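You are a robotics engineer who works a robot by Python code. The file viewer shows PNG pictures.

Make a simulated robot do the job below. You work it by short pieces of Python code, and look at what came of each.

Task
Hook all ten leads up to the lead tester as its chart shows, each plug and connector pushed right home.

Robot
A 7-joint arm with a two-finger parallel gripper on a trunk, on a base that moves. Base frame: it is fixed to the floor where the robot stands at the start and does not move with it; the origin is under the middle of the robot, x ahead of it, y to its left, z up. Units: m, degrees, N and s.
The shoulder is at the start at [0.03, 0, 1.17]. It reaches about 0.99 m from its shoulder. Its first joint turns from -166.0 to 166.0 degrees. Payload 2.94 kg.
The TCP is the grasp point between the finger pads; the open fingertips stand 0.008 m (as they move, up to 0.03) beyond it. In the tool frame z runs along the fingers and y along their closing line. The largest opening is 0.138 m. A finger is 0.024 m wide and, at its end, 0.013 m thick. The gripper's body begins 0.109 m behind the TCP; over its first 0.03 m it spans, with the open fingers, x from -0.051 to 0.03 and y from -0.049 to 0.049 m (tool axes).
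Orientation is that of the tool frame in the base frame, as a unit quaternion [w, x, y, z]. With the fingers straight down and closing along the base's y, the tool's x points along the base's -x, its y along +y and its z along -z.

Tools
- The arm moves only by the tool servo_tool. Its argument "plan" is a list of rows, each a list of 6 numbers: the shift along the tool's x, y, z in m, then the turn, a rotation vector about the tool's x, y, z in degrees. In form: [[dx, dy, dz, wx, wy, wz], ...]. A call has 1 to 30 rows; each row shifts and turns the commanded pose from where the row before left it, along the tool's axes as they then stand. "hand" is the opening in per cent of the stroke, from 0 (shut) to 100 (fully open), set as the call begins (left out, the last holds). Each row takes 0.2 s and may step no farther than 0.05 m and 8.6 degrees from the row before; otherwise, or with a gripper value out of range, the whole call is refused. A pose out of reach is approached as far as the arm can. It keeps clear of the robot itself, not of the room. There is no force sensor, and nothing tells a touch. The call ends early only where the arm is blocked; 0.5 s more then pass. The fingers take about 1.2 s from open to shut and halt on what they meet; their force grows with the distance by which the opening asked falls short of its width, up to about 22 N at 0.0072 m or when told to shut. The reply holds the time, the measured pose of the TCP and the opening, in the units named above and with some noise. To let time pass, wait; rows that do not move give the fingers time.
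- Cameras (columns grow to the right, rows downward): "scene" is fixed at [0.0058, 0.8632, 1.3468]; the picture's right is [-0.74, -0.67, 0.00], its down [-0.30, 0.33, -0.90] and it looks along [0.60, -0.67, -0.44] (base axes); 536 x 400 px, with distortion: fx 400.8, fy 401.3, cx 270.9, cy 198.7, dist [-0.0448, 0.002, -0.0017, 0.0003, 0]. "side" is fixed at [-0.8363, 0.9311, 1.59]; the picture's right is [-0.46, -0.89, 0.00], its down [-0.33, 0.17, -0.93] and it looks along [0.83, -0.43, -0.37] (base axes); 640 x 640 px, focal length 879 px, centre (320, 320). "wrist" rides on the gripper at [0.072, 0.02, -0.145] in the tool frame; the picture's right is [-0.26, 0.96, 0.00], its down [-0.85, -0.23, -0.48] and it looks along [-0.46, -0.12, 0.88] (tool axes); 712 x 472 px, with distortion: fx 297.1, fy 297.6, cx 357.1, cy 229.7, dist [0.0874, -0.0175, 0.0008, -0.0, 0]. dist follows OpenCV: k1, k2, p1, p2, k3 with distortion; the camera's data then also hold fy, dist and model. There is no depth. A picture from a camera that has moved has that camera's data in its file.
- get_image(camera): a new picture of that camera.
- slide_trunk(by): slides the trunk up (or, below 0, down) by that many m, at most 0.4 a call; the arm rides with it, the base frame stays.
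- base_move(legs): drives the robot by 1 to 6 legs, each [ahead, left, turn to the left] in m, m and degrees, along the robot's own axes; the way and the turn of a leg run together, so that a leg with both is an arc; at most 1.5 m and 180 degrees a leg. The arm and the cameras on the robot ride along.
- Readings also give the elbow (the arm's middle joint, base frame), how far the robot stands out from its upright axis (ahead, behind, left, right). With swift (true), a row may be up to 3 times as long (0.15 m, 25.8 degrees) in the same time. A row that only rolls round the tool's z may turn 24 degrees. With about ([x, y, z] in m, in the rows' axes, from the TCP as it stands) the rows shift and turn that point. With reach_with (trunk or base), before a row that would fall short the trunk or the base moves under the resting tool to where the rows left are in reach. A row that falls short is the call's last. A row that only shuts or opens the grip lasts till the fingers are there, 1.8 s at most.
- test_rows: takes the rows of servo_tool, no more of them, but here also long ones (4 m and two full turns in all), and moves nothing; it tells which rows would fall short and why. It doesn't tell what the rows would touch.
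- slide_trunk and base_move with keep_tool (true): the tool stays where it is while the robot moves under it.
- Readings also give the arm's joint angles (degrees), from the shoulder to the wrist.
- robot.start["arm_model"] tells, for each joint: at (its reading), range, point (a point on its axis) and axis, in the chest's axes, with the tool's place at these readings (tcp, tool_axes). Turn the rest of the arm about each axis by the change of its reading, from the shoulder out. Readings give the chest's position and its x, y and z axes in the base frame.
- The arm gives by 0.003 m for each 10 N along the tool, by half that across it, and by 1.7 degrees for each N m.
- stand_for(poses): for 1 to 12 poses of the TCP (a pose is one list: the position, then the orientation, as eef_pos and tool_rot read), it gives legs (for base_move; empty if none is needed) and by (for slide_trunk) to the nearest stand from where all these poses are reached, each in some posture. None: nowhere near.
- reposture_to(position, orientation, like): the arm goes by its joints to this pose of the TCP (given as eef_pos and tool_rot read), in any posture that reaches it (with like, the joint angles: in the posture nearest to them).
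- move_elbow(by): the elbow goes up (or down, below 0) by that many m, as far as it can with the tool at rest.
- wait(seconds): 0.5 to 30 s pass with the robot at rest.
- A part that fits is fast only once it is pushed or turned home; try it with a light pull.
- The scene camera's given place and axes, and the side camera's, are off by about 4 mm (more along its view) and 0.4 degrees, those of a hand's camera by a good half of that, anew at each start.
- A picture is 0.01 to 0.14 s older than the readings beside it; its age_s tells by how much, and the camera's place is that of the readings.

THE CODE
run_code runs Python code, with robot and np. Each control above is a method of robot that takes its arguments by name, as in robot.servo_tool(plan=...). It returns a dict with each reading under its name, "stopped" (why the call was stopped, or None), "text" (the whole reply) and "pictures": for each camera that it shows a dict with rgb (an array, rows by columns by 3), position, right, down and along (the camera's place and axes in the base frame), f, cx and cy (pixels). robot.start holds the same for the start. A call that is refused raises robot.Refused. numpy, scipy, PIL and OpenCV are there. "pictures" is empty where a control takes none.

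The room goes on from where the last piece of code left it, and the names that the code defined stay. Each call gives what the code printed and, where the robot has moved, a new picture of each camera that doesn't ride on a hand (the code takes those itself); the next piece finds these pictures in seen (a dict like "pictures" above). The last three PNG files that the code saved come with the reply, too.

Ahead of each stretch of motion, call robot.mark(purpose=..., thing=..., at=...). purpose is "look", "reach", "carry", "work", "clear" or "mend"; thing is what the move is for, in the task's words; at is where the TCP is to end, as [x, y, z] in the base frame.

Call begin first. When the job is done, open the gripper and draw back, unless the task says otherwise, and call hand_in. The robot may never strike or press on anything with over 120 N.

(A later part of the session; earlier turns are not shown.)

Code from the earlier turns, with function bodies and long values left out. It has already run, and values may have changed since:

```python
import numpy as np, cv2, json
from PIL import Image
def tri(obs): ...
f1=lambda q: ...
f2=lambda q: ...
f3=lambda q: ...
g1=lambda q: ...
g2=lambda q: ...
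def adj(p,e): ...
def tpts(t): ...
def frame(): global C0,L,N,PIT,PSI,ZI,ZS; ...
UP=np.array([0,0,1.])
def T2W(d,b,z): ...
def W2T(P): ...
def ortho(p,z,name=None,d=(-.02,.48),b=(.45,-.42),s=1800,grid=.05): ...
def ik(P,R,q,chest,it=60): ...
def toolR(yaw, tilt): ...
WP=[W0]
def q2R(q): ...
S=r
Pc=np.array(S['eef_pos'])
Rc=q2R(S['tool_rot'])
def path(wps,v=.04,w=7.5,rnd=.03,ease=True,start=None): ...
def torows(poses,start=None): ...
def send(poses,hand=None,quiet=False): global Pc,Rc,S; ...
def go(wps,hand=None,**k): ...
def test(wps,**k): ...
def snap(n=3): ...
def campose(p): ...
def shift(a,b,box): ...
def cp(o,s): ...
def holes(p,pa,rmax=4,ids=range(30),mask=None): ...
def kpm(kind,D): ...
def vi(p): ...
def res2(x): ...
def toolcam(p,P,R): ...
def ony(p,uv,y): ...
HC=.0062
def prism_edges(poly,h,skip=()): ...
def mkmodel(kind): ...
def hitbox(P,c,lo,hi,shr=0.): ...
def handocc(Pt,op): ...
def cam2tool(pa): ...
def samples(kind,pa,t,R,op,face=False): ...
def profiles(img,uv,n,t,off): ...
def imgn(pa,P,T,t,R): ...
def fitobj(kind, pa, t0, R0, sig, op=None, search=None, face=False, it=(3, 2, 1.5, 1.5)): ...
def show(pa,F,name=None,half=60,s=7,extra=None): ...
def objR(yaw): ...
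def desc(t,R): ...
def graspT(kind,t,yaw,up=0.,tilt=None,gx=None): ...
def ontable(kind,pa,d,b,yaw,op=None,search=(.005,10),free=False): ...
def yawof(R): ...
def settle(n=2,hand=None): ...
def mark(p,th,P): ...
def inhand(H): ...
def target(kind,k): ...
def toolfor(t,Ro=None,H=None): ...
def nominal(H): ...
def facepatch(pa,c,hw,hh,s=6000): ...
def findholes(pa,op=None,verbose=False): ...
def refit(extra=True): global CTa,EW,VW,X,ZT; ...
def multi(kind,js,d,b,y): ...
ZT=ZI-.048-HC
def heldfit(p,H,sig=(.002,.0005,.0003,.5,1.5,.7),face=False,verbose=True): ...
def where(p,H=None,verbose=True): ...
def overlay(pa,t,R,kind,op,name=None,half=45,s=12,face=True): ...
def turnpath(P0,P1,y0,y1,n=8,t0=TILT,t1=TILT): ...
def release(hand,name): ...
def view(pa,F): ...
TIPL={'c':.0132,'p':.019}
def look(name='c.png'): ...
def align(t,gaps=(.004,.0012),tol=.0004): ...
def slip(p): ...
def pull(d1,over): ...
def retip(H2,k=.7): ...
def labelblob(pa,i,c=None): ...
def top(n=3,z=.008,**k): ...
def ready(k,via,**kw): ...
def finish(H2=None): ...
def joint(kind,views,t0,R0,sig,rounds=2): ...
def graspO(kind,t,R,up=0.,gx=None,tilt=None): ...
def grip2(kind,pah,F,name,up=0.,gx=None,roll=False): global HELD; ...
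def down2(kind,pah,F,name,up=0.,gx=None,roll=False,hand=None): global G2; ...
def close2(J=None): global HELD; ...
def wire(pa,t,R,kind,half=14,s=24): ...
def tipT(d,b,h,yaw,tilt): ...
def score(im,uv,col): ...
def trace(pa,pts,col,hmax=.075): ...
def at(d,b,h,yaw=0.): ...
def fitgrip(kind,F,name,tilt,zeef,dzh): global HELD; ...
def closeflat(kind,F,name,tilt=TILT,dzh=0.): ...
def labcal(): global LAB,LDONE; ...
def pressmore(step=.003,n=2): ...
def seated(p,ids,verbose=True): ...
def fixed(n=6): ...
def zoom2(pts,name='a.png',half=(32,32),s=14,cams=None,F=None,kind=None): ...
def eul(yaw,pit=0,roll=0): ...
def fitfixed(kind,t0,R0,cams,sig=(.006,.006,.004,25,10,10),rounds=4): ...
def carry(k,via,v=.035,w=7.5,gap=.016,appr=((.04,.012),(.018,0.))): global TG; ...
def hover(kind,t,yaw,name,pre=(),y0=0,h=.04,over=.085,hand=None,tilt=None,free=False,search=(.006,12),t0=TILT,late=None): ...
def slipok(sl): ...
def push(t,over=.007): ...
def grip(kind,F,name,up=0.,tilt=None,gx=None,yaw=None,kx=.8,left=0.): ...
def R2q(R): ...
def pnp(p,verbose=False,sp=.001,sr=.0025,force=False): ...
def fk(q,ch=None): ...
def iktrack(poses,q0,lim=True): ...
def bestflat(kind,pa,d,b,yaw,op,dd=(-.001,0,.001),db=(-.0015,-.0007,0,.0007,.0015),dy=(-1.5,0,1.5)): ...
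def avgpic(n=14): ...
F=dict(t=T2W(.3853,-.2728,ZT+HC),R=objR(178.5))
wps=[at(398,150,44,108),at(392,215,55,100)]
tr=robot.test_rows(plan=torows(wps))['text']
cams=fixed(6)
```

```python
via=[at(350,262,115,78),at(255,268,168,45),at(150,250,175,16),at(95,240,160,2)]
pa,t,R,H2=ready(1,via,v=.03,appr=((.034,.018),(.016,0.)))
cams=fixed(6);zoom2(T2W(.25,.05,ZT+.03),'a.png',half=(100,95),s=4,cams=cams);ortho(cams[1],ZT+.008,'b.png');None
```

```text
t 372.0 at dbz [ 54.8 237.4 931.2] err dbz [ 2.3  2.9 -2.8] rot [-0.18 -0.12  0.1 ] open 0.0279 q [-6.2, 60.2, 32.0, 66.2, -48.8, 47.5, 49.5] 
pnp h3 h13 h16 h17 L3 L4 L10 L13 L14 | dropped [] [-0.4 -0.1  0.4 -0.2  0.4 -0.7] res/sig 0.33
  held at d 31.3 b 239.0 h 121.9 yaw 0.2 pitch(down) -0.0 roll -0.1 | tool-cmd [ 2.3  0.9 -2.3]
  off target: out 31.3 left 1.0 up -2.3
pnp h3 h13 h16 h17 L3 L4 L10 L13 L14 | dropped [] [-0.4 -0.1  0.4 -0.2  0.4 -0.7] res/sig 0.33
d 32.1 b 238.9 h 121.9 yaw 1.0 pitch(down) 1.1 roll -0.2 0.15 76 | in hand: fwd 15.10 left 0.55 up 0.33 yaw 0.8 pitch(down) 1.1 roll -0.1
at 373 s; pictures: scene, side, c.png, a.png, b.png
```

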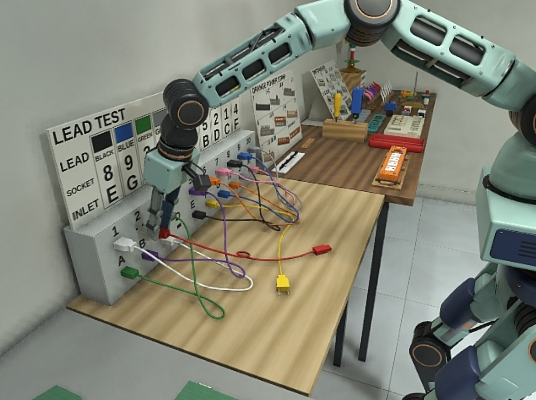

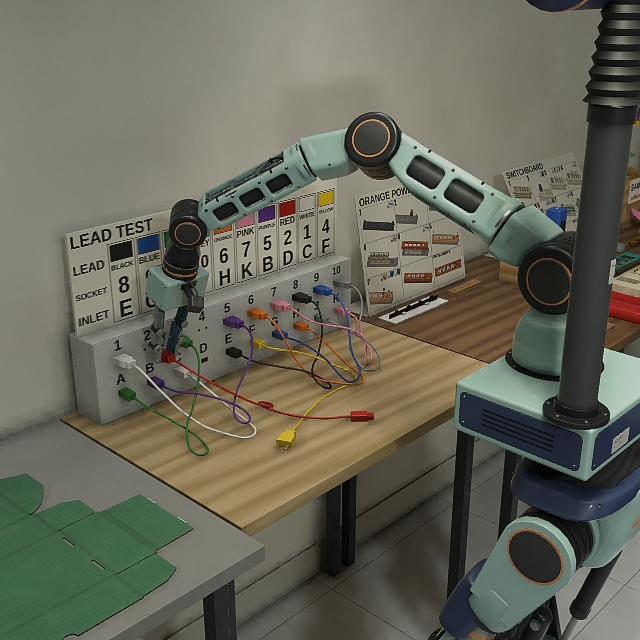

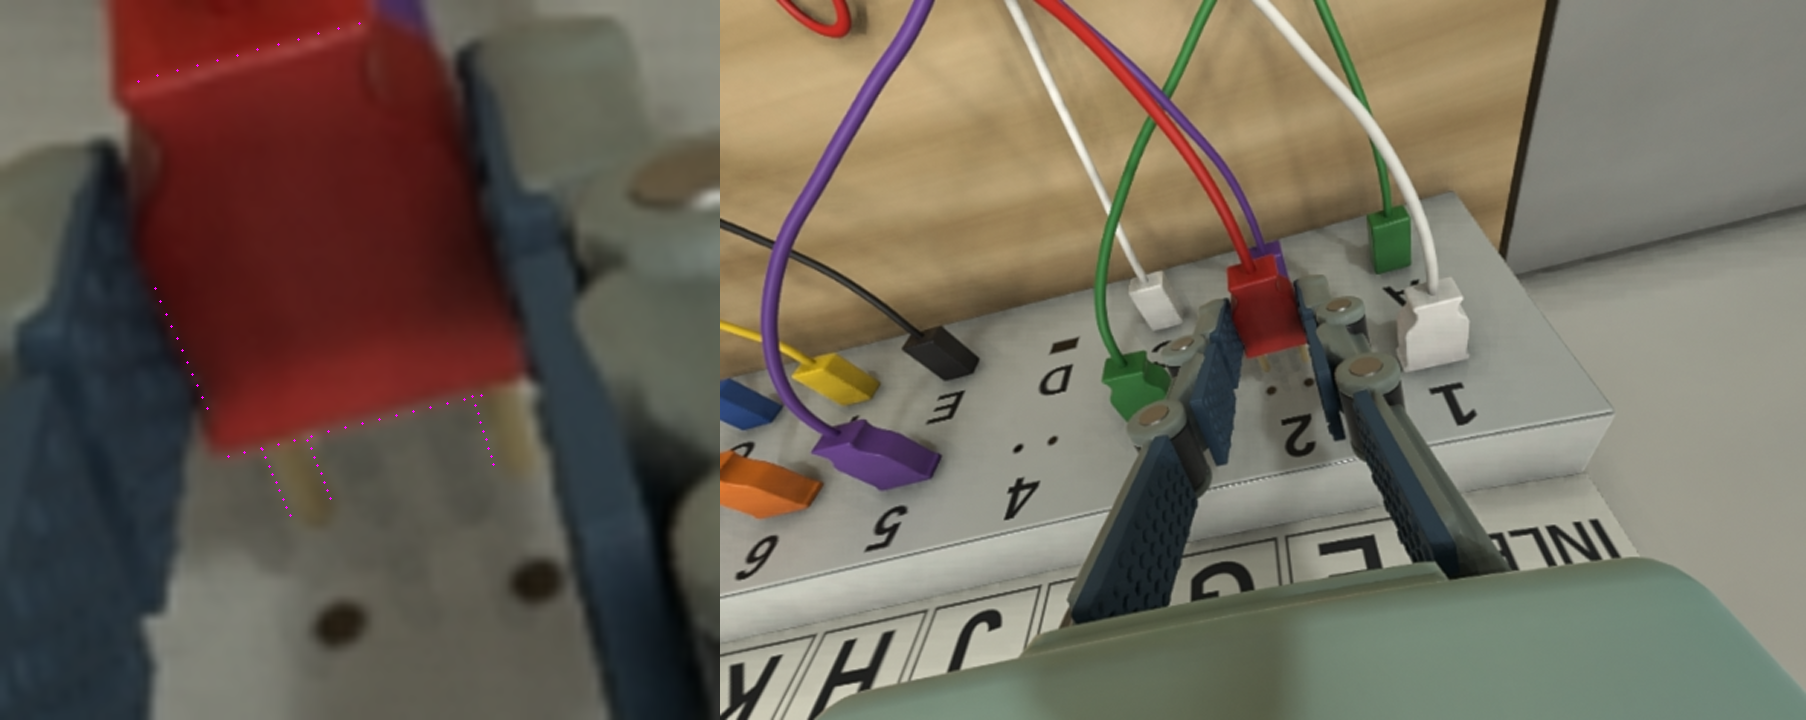

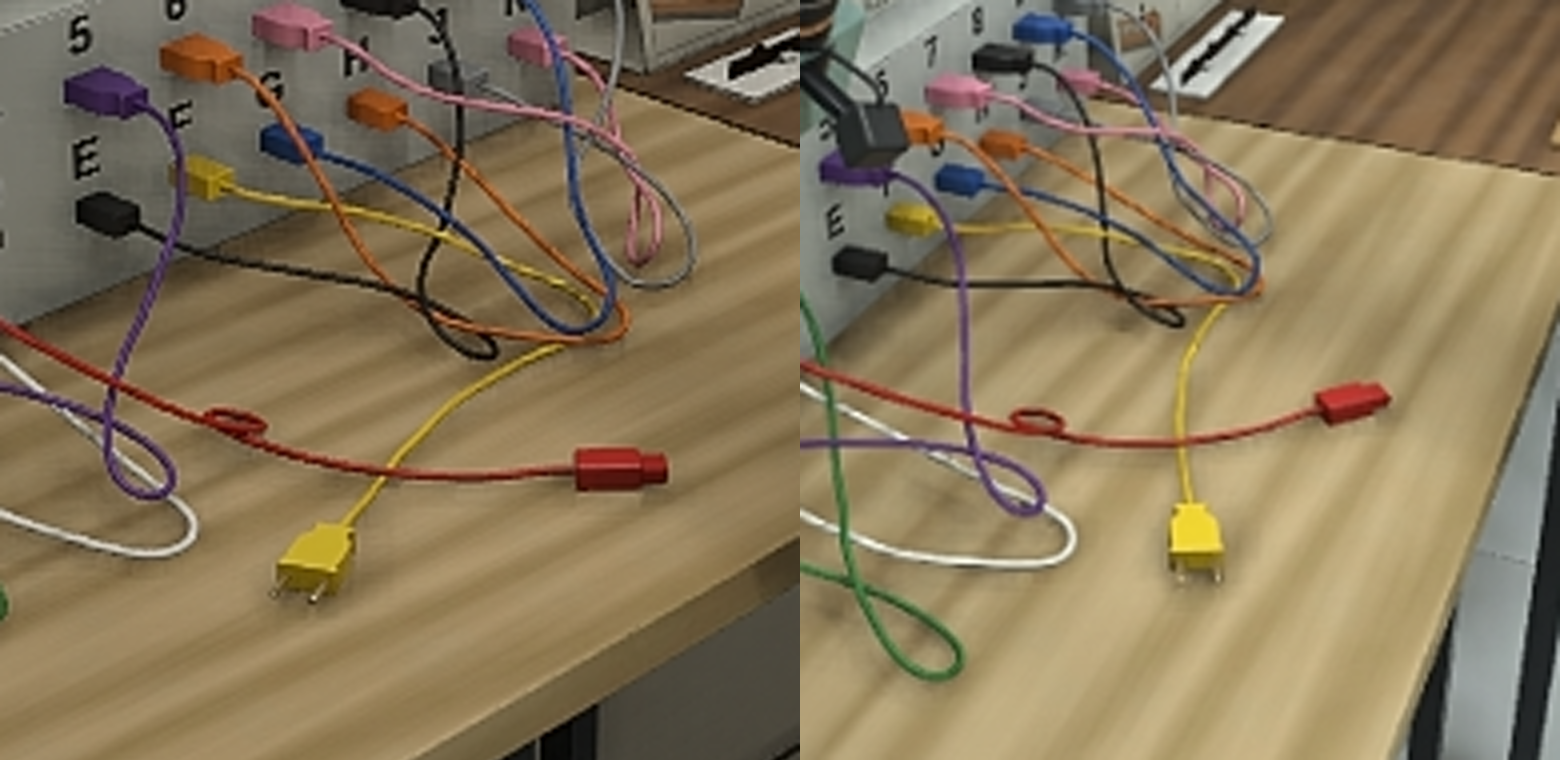

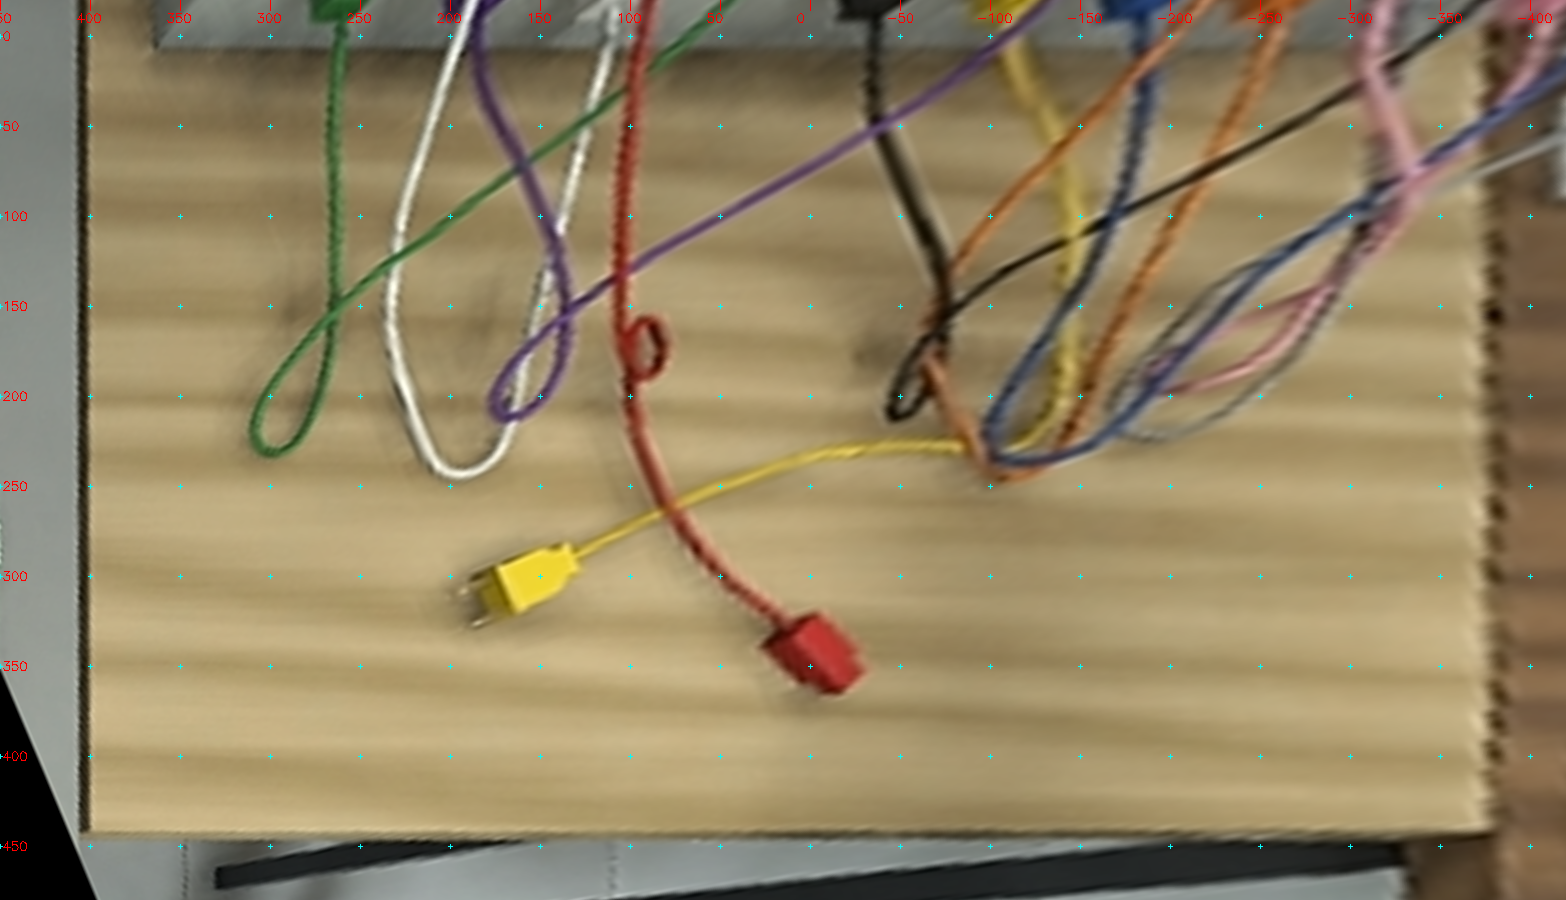

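```python
ok,t=finish(H2)
cams=fixed(6)
def findfixed(kind,d,b,yaw,cams,rad=.016):
    # coarse search in the scene camera, then a joint fit
    f=fitobj(kind,cams[1],T2W(d,b,ZT+HC),objR(yaw),[.006,.006,.0005,2,2,8],None,(rad,14))
    return fitfixed(kind,f['t'],f['R'],cams,sig=(.004,.004,.001,6,3,6))
Jc=findfixed('c',.335,.005,-132,cams,.02);print(desc(Jc['t'],Jc['R']))
zoom2(Jc['t'],'a.png',half=(45,45),s=10,cams=cams,F=Jc,kind='c');None
```

```text
in hand: fwd 15.09 left 0.74 up 0.33 yaw 0.0 pitch(down) 0.0 roll 0.0
pnp h3 h13 h16 h17 L3 L4 L10 L13 L14 | dropped ['L11'] [-0.9 -0.2 -1.3  1.3 -1.  -0.6] res/sig 0.5
  held at d 22.7 b 236.5 h 123.6 yaw 0.3 pitch(down) 0.0 roll -0.1 | tool-cmd [ 2.9 -0.5 -3. ]
  off target: out 22.7 left -1.5 up -0.7
pnp h3 h16 h17 L3 L4 L10 L13 L14 | dropped [] [-0.3  0.6 -1.2 -0.  -1.2 -0.5] res/sig 0.62
  held at d 19.0 b 238.2 h 124.5 yaw 0.2 pitch(down) -0.0 roll -0.2 | tool-cmd [ 1.9 -0.3 -2.7]
  off target: out 19.0 left 0.2 up 0.3
pnp h3 h16 h17 L3 L4 L10 L13 L14 | dropped [] [-0.1 -0.4 -0.8 -0.4  0.3 -1.5] res/sig 0.23
  held at d 13.7 b 238.1 h 124.0 yaw 0.0 pitch(down) 0.0 roll -0.2 | tool-cmd [ 2.5 -0.2 -2.9]
  off target: out 13.7 left 0.1 up -0.2
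  slip px [-0.06 -0.02]
pnp h3 h16 h17 L3 L4 L10 L13 L14 | dropped [] [-0.8  0.7 -0.   0.8 -1.7 -0.3] res/sig 0.45
  held at d -0.7 b 238.3 h 123.8 yaw 0.2 pitch(down) 0.8 roll -0.2 | tool-cmd [ 7.8  0.  -2.8]
  off target: out -0.7 left 0.3 up -0.4
  slip px [ 0.14 -0.89] lag 6.3
pnp h3 h16 h17 L3 L4 L10 L13 L14 | dropped ['L11'] [-0.3 -1.  -0.6  0.1  0.2 -0.3] res/sig 0.31
  held at d -0.7 b 238.3 h 123.7 yaw 0.2 pitch(down) -0.2 roll -0.1 | tool-cmd [-0.3 -0.1 -3.4]
  off target: out -0.7 left 0.3 up -0.6
  pull: moved -0.0 slip [ 0.19 -0.88]
HOLDS
d 340.2 b 9.6 h 5.9 yaw -142.8 pitch(down) -3.4 roll 1.8
at 378 s; pictures: scene, side, c.png, a.png
```

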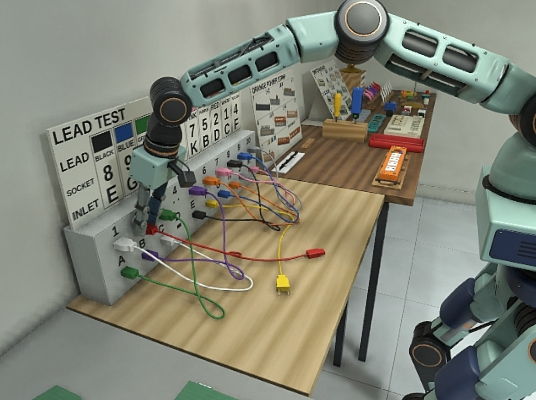

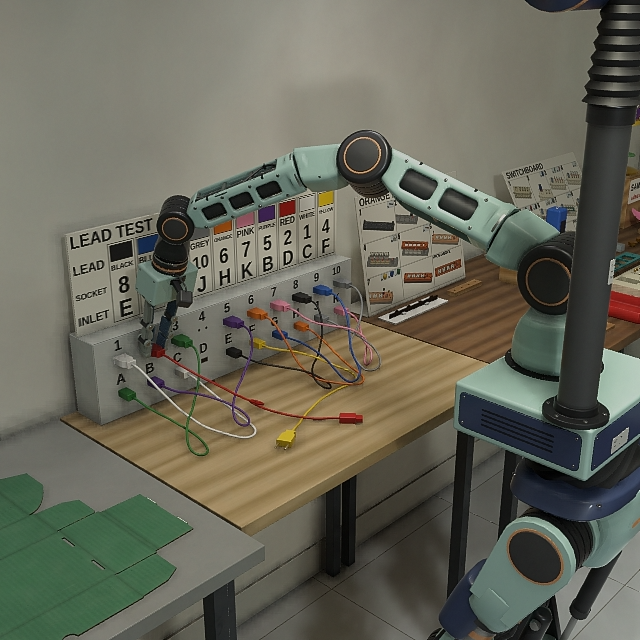

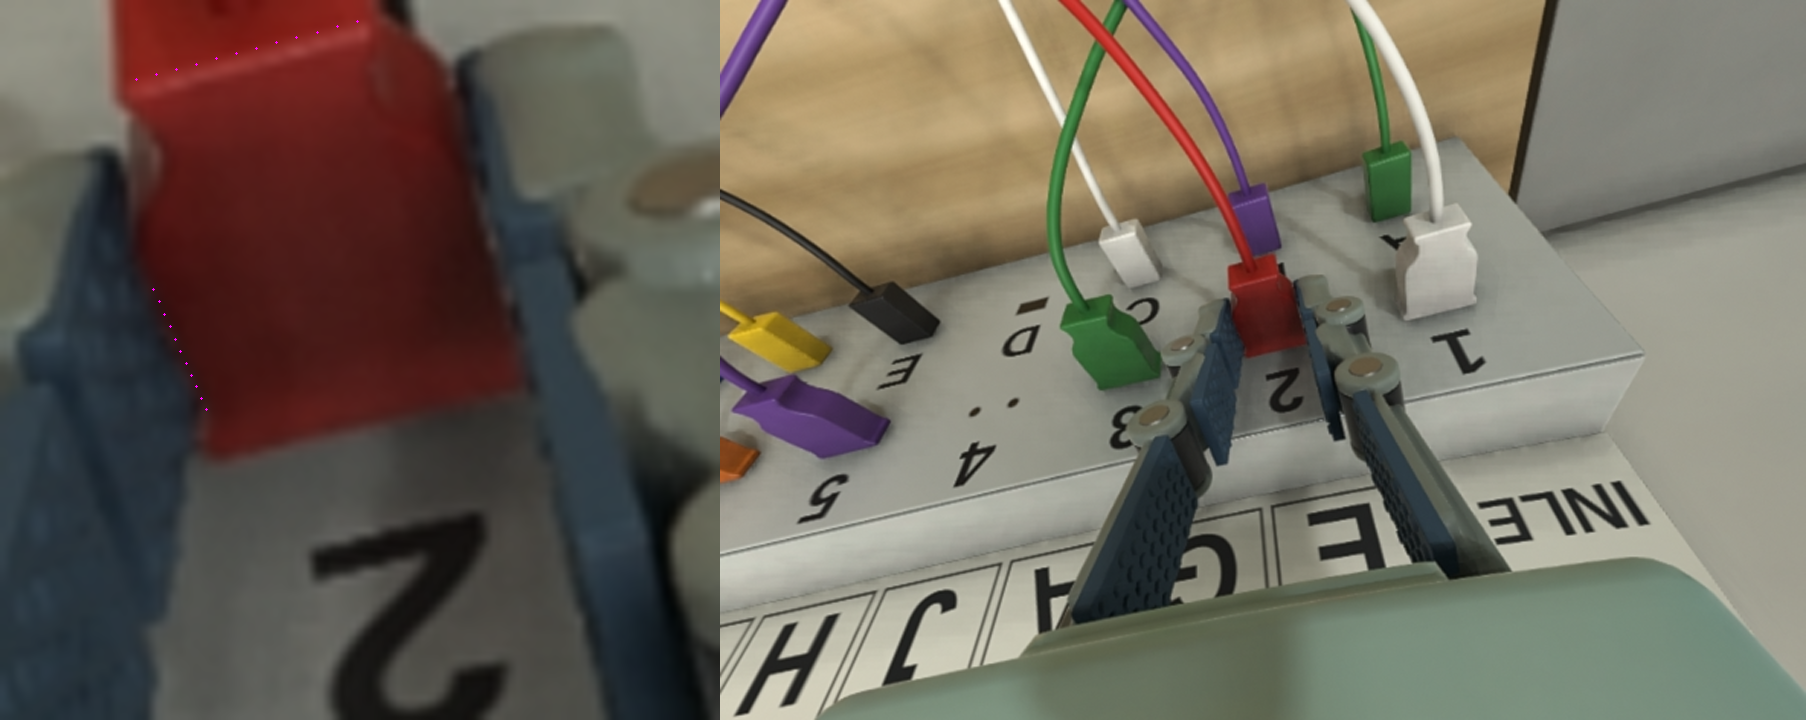

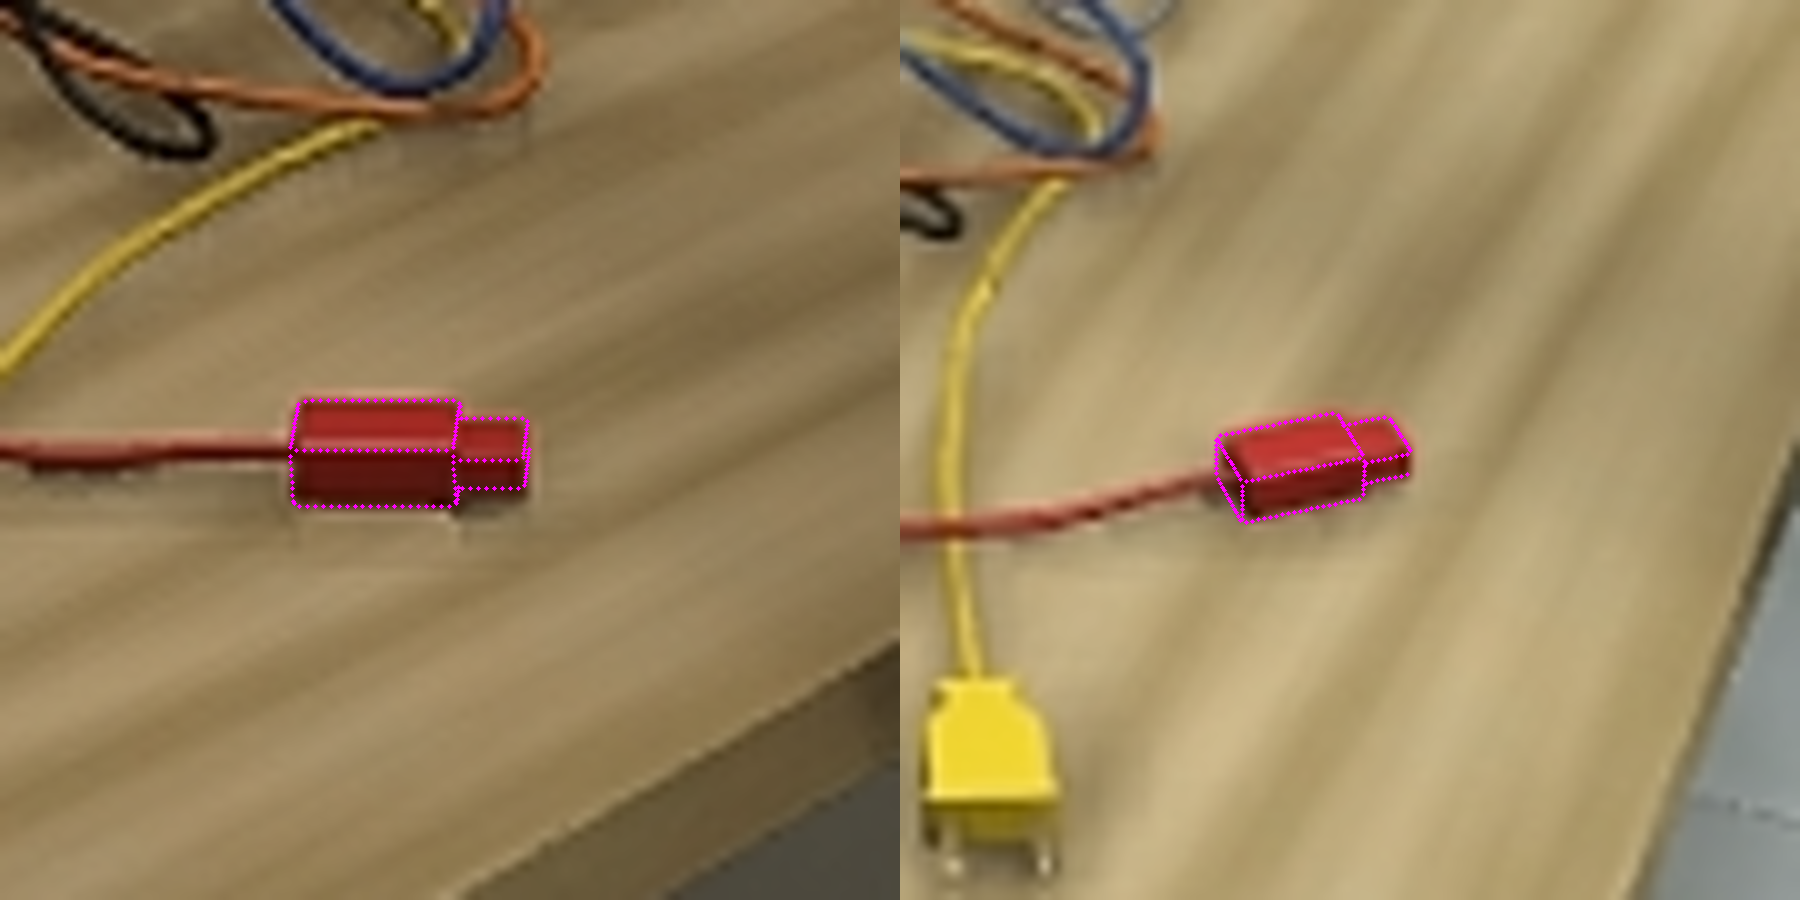

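```python
cams=fixed()
Image.fromarray(cv2.resize(cams[1]['rgb'].astype(np.uint8),None,fx=2,fy=2,interpolation=cv2.INTER_CUBIC)).save('a.png')
top()
print(Jc if not isinstance(Jc,dict) else {k:Jc[k] for k in Jc if k in('t','R','rms','n')})
```

```text
{'t': array([0.4641, 0.1719, 0.7862]), 'R': array([[-0.5568,  0.8306,  0.0066],
       [-0.8285, -0.556 ,  0.0674],
       [ 0.0596,  0.0321,  0.9977]])}
at 378 s; pictures: a.png, b.png, c.png
```

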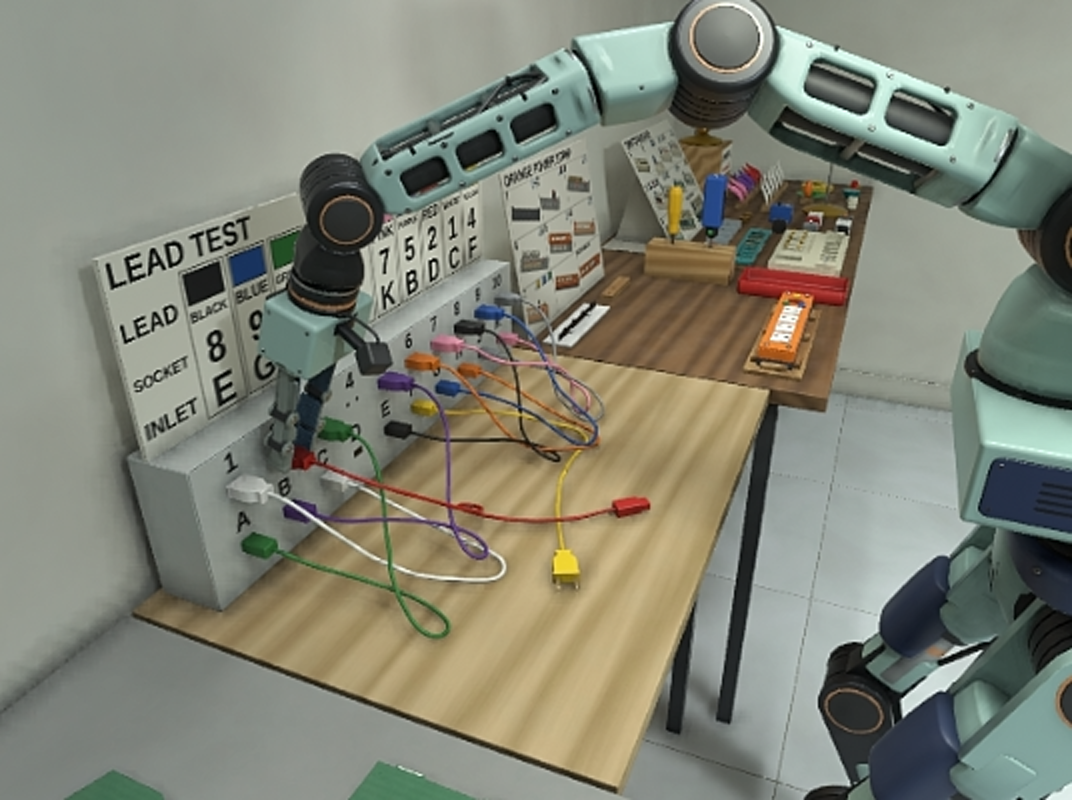

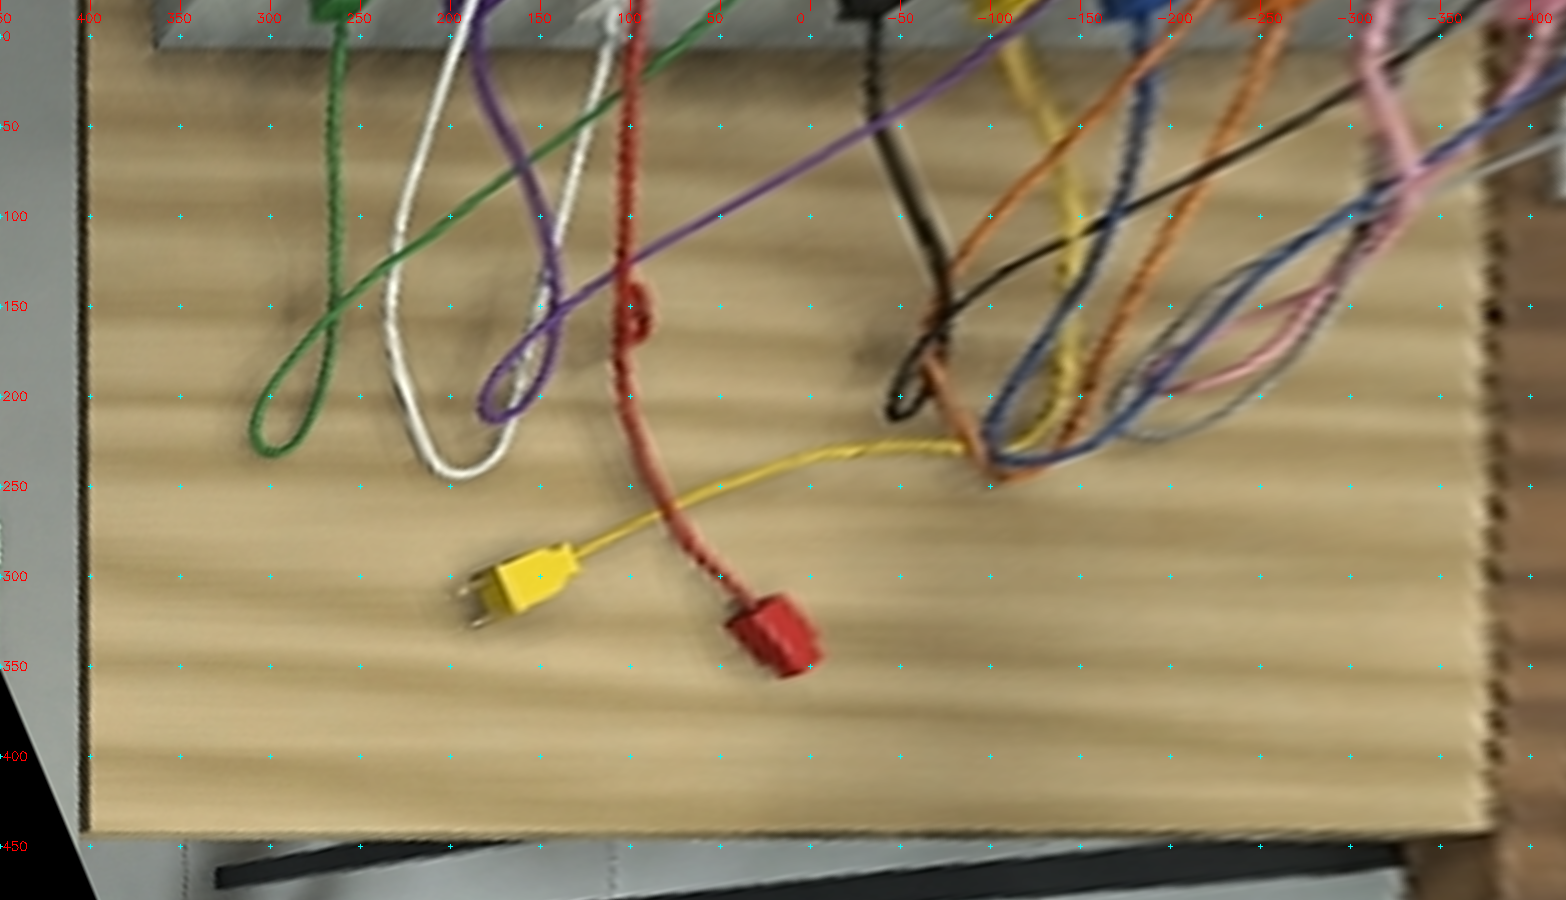

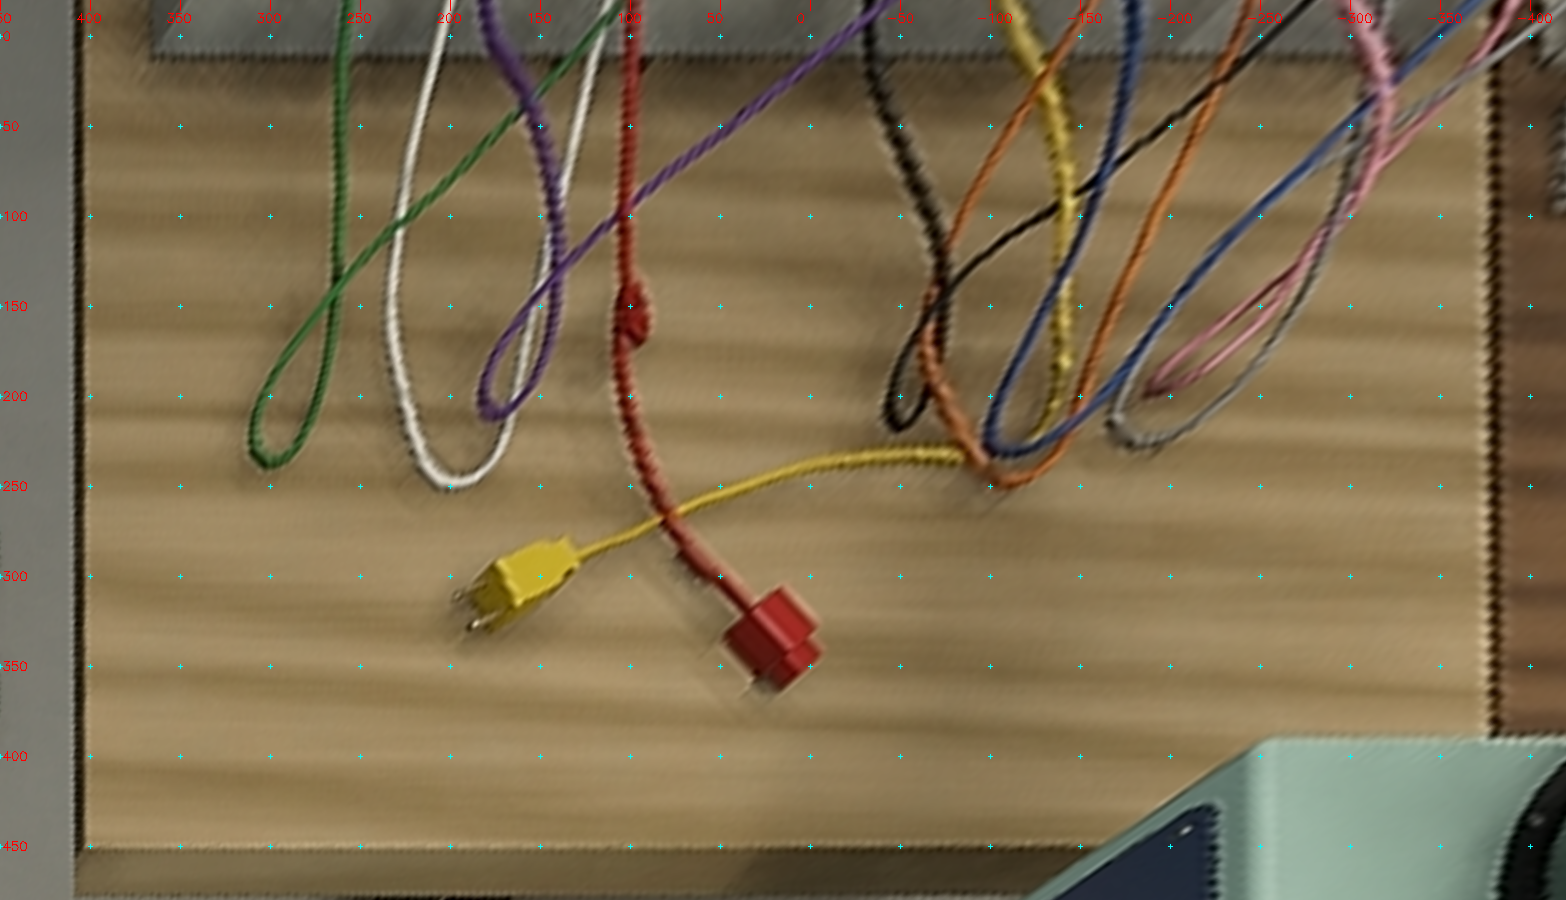

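```python
pre=release(26,'red plug')
pre=pre+[(Pc-N*.075+UP*.085,Rc)]
pa,F=hover('c',T2W(.340,.0096,ZT+HC),-143,'red connector',pre,hand=21,over=.11,search=(.007,10))
```

```text
t 383.9 at dbz [319.   25.4 852.4] err dbz [ 3.6 -0.7 -0.5] rot [-0.3   0.19  0.07] open 0.029 q [-13.1, 47.1, -3.9, 102.5, -8.4, 49.1, 159.2] 
red connector d 340.5 b 10.9 h 6.2 yaw -139.7 pitch(down) 0.3 roll -0.2 0.23 146 holes 0
at 384 s; pictures: scene, side, a.png
```

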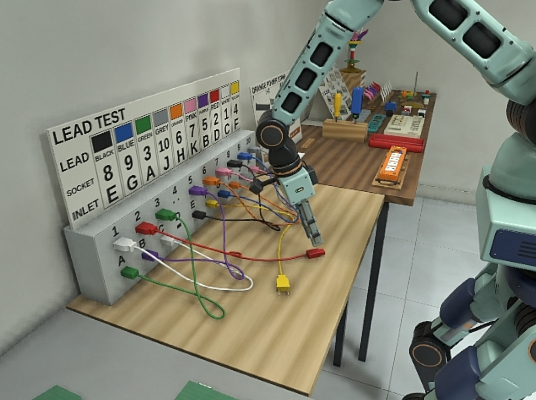

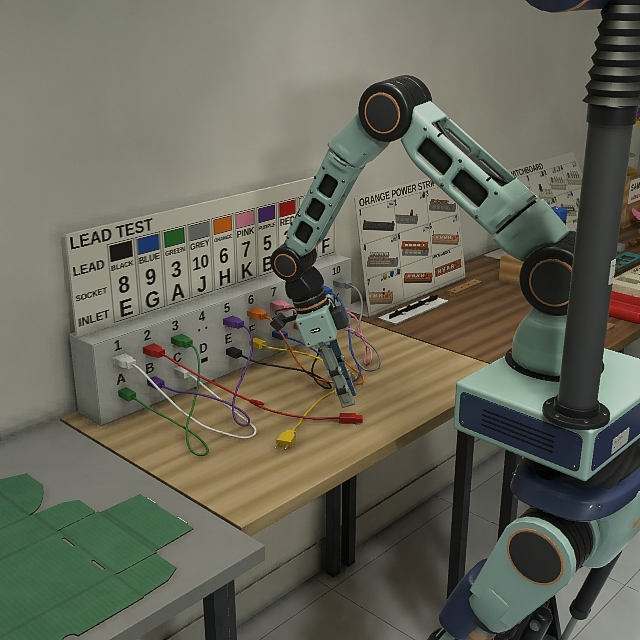

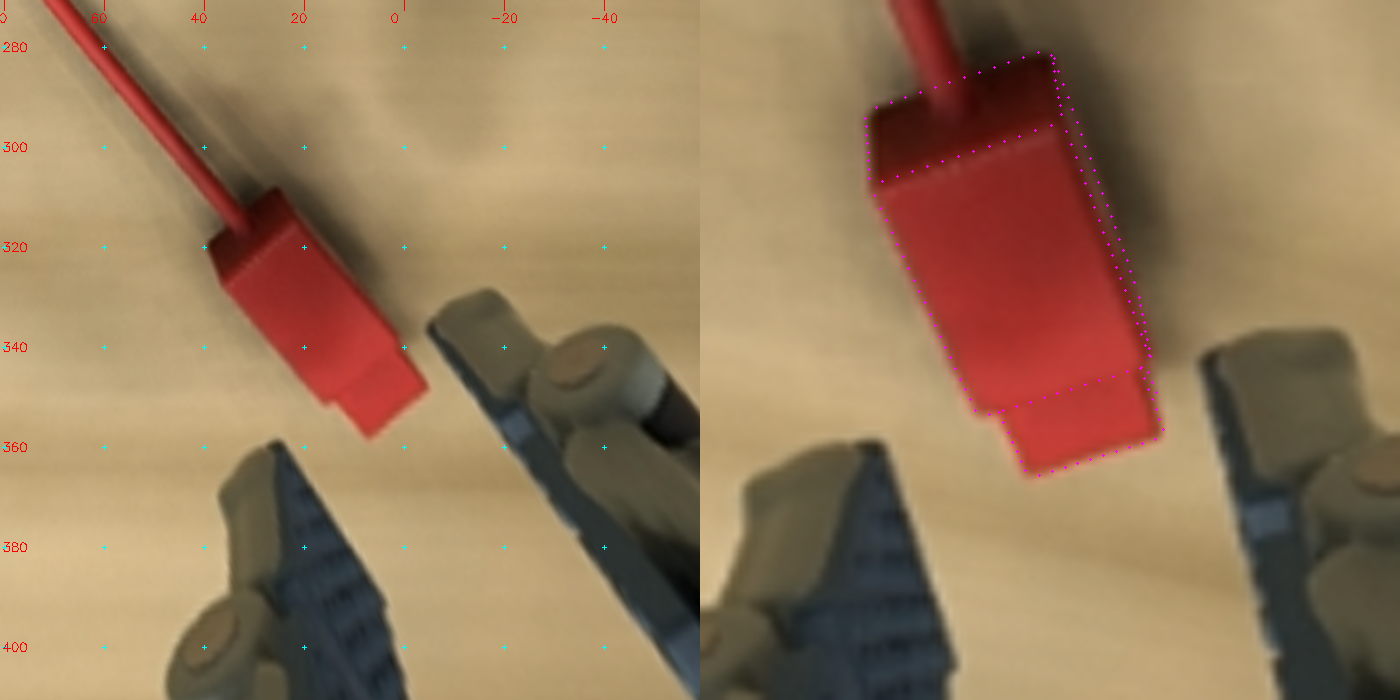

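```python
pa,F2=grip('c',F,'red connector',kx=.7,up=.0005)
print(HELD['t'],S['opening'])
```

```text
hover err [ 3.5746 -1.4451 -0.5991] 0
down: off [ 1.7 -0.2 -1.8]
t 385.9 at dbz [317.9  28.9 813.4] err dbz [ 4.2 -0.8 -2.8] rot [-0.2   0.28 -0.08] open 0.02 q [-14.8, 52.2, -5.0, 101.1, -8.2, 45.0, 157.3] 
pnp  | dropped [] [0. 0. 0. 0. 0. 0.] res/sig -
z cam/eef/cmd [-2.4 -2.5  0. ] free-height fit [ 0.76 -0.16 -0.81 -0.02  0.1  -0.  ]
gripped d 340.6 b 11.2 h 6.1 yaw -139.4 pitch(down) 0.4 roll 0.0 0.2 73 in hand: fwd 15.74 left 0.53 up 2.13 yaw 0.2 pitch(down) 0.7 roll 0.1
[-0.0155  0.0005  0.0321] 0.02
at 386 s; pictures: scene, side, b.png
```

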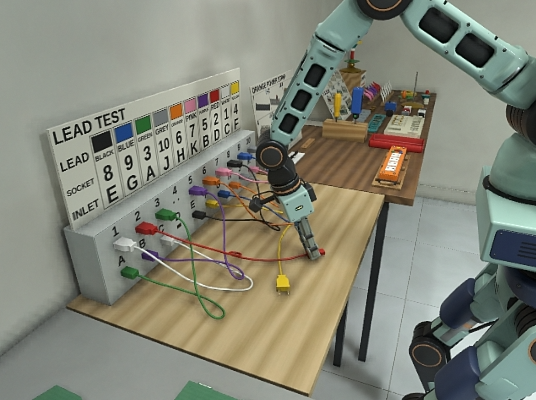

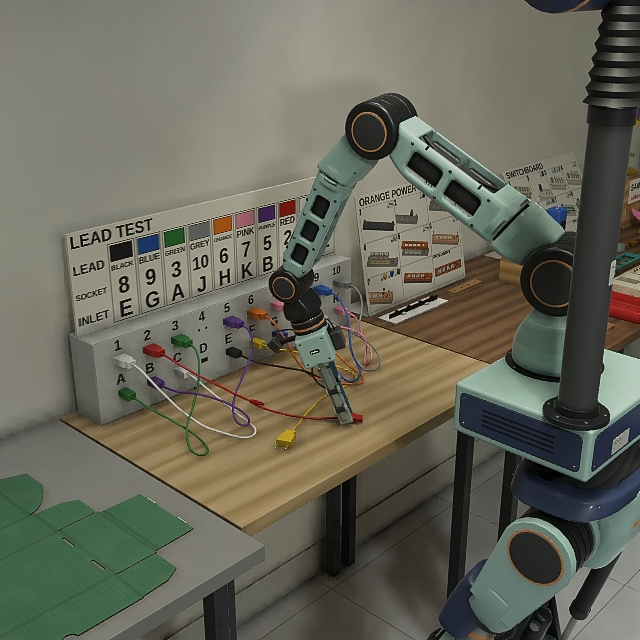

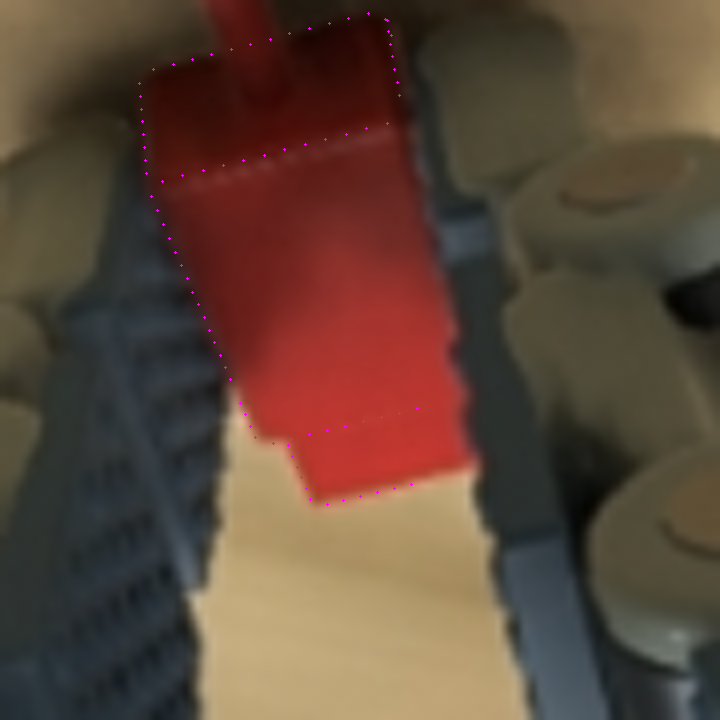

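```python
pa,t,R,H2=ready(3,[at(338,12,45,-139),at(295,35,130,-110),at(220,70,172,-62),at(125,98,175,-15),at(58,102,150,0),at(42,102,110,0)],v=.03,appr=((.012,.02),(.006,.004)))
```

```text
t 391.5 at dbz [ 48.8 101.5 859.3] err dbz [ 1.4 -0.1 -0.3] rot [-0.05 -0.1   0.01] open 0.0206 q [2.0, 59.9, 20.4, 76.0, -40.3, 31.0, 37.7] 
pnp h16 h17 L1 L2 | dropped [] [-0.2  0.2 -0.4 -0.4 -0.4  1.4] res/sig 0.46
  held at d 24.3 b 100.8 h 53.4 yaw -0.0 pitch(down) -0.1 roll -0.1 | tool-cmd [ 1.1 -1.1 -0.8]
  off target: out 24.3 left -1.2 up -0.8
pnp h16 h17 L1 L2 | dropped [] [-0.2  0.2 -0.4 -0.4 -0.4  1.4] res/sig 0.46
d 24.2 b 100.8 h 53.4 yaw -0.9 pitch(down) 2.6 roll -0.4 0.25 78 | in hand: fwd 15.82 left 0.48 up 2.14 yaw -0.8 pitch(down) 2.7 roll -0.3
at 392 s; pictures: scene, side, c.png
```

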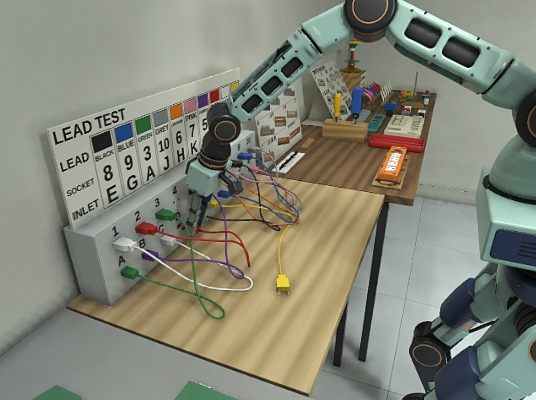

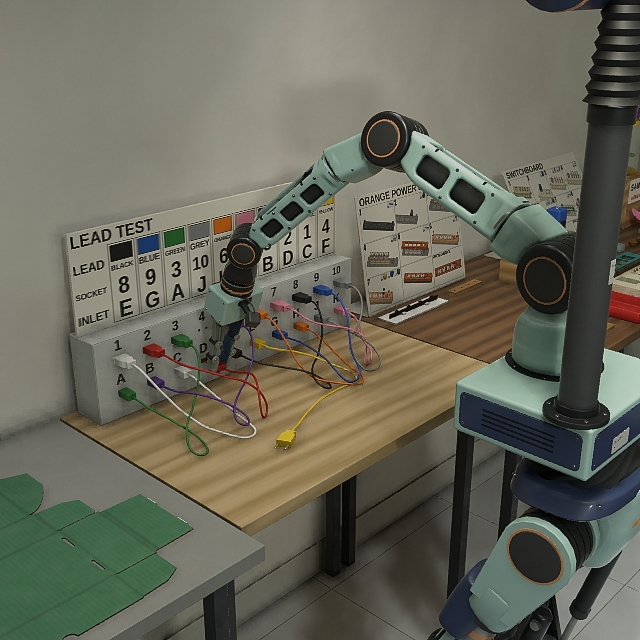

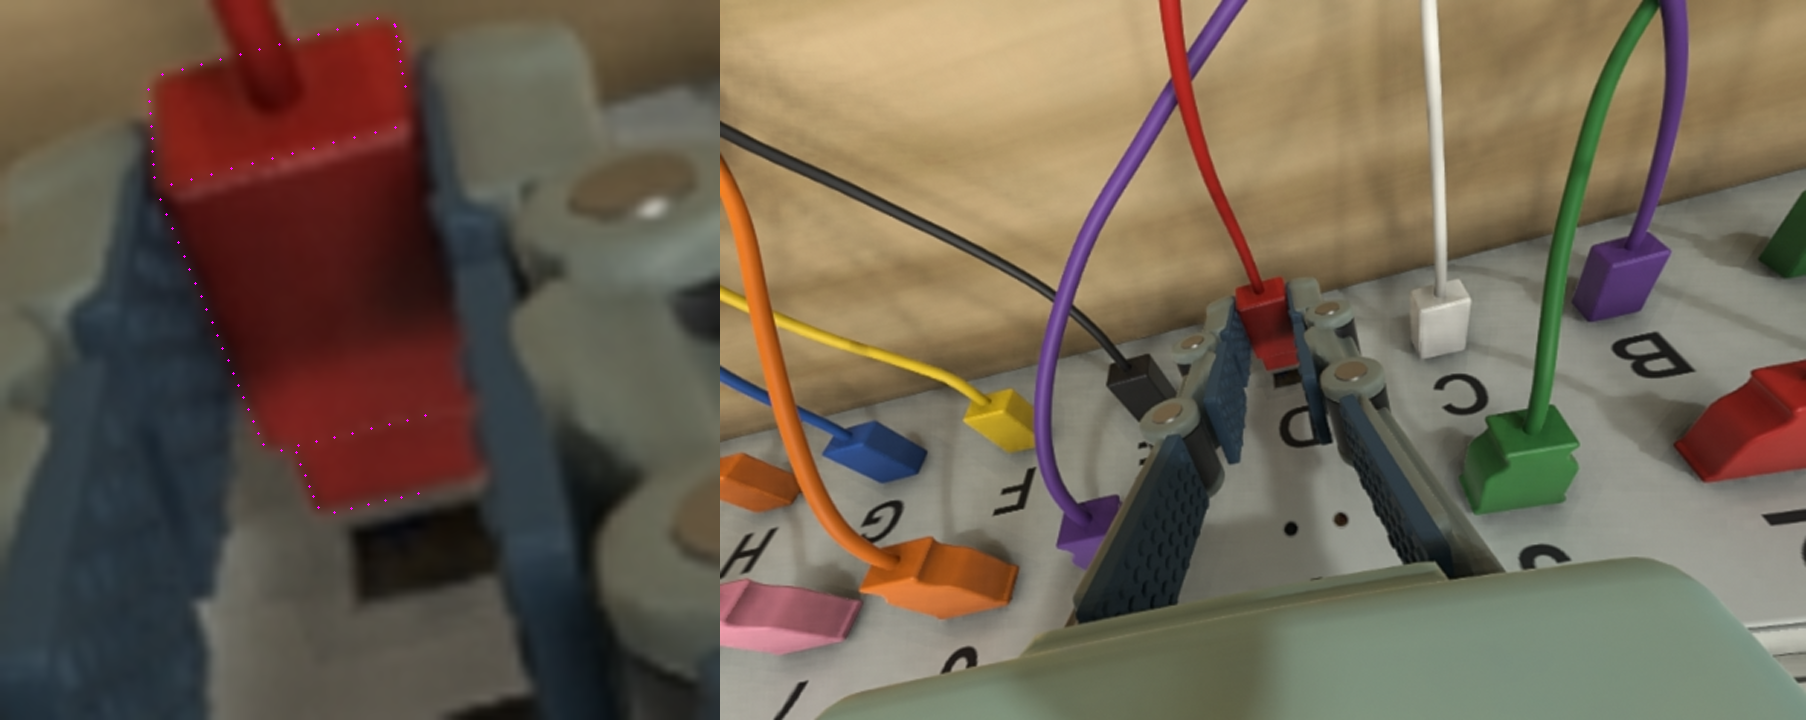

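```python
print(TIPL)
for H in (HELD,H2):
    tip=H['t']+H['R']@np.array([TIPL['c'],0,0]);print(tip*1000, (Rc@tip)@np.c_[N,L,UP]*1000)
```

```text
{'c': 0.0132, 'p': 0.019}
[-27.9244   0.5319  36.5977] [ 38.7576   0.5319 -24.8399]
[-27.7755   0.2825  37.1905] [ 38.8203   0.2825 -25.4478]
at 392 s; pictures: none, as the robot has not moved
```

```python
n0=HELD['t']+HELD['R']@np.array([TIPL['c'],0,0]);n2=H2['t']+H2['R']@np.array([TIPL['c'],0,0])
HELD['t']=HELD['t']+.6*(n2-n0)
ok,t=finish(H2)
```

```text
pnp h16 h17 L1 L2 | dropped [] [ 1.   0.1  0.6  1.   2.1 -1.4] res/sig 0.71
  held at d 17.1 b 101.4 h 53.5 yaw -0.1 pitch(down) 0.1 roll -0.2 | tool-cmd [ 2.  -1.7 -1.5]
  off target: out 17.1 left -0.6 up -0.7
pnp h16 h17 L1 | dropped [] [-0.1 -0.1 -0.5  1.   3.2 -0.1] res/sig 0.74
  held at d 14.9 b 102.2 h 54.6 yaw -0.1 pitch(down) 0.1 roll -0.2 | tool-cmd [ 2.7 -1.4 -1.1]
  off target: out 14.9 left 0.2 up 0.4
pnp h16 h17 L1 | dropped [] [ 0.4 -0.8  0.   0.4  3.  -2.5] res/sig 1.01
  held at d 10.1 b 102.4 h 54.4 yaw -0.4 pitch(down) 0.2 roll -0.3 | tool-cmd [ 4.5 -0.8 -0.9]
  off target: out 10.1 left 0.4 up 0.2
  slip px [-0.15 -0.14]
pnp h16 h17 L1 | dropped [] [-0.5 -0.5  0.4 -1.8 -1.7  0.1] res/sig 0.45
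  held at d -0.2 b 102.2 h 53.9 yaw 0.0 pitch(down) 0.8 roll -0.2 | tool-cmd [ 9.2 -1.3 -1. ]
  off target: out -0.2 left 0.2 up -0.3
  slip px [-0.18 -0.19] lag 6.8
pnp h16 h17 L1 | dropped [] [-0.8  0.  -0.4 -0.8  0.1 -1.1] res/sig 1.05
  held at d 0.0 b 102.1 h 54.0 yaw -0.0 pitch(down) -0.2 roll -0.1 | tool-cmd [ 0.7 -1.3 -1.4]
  off target: out 0.0 left 0.1 up -0.2
  pull: moved 0.19 slip [-0.23 -0.23]
HOLDS
at 397 s; pictures: scene, side, c.png
```

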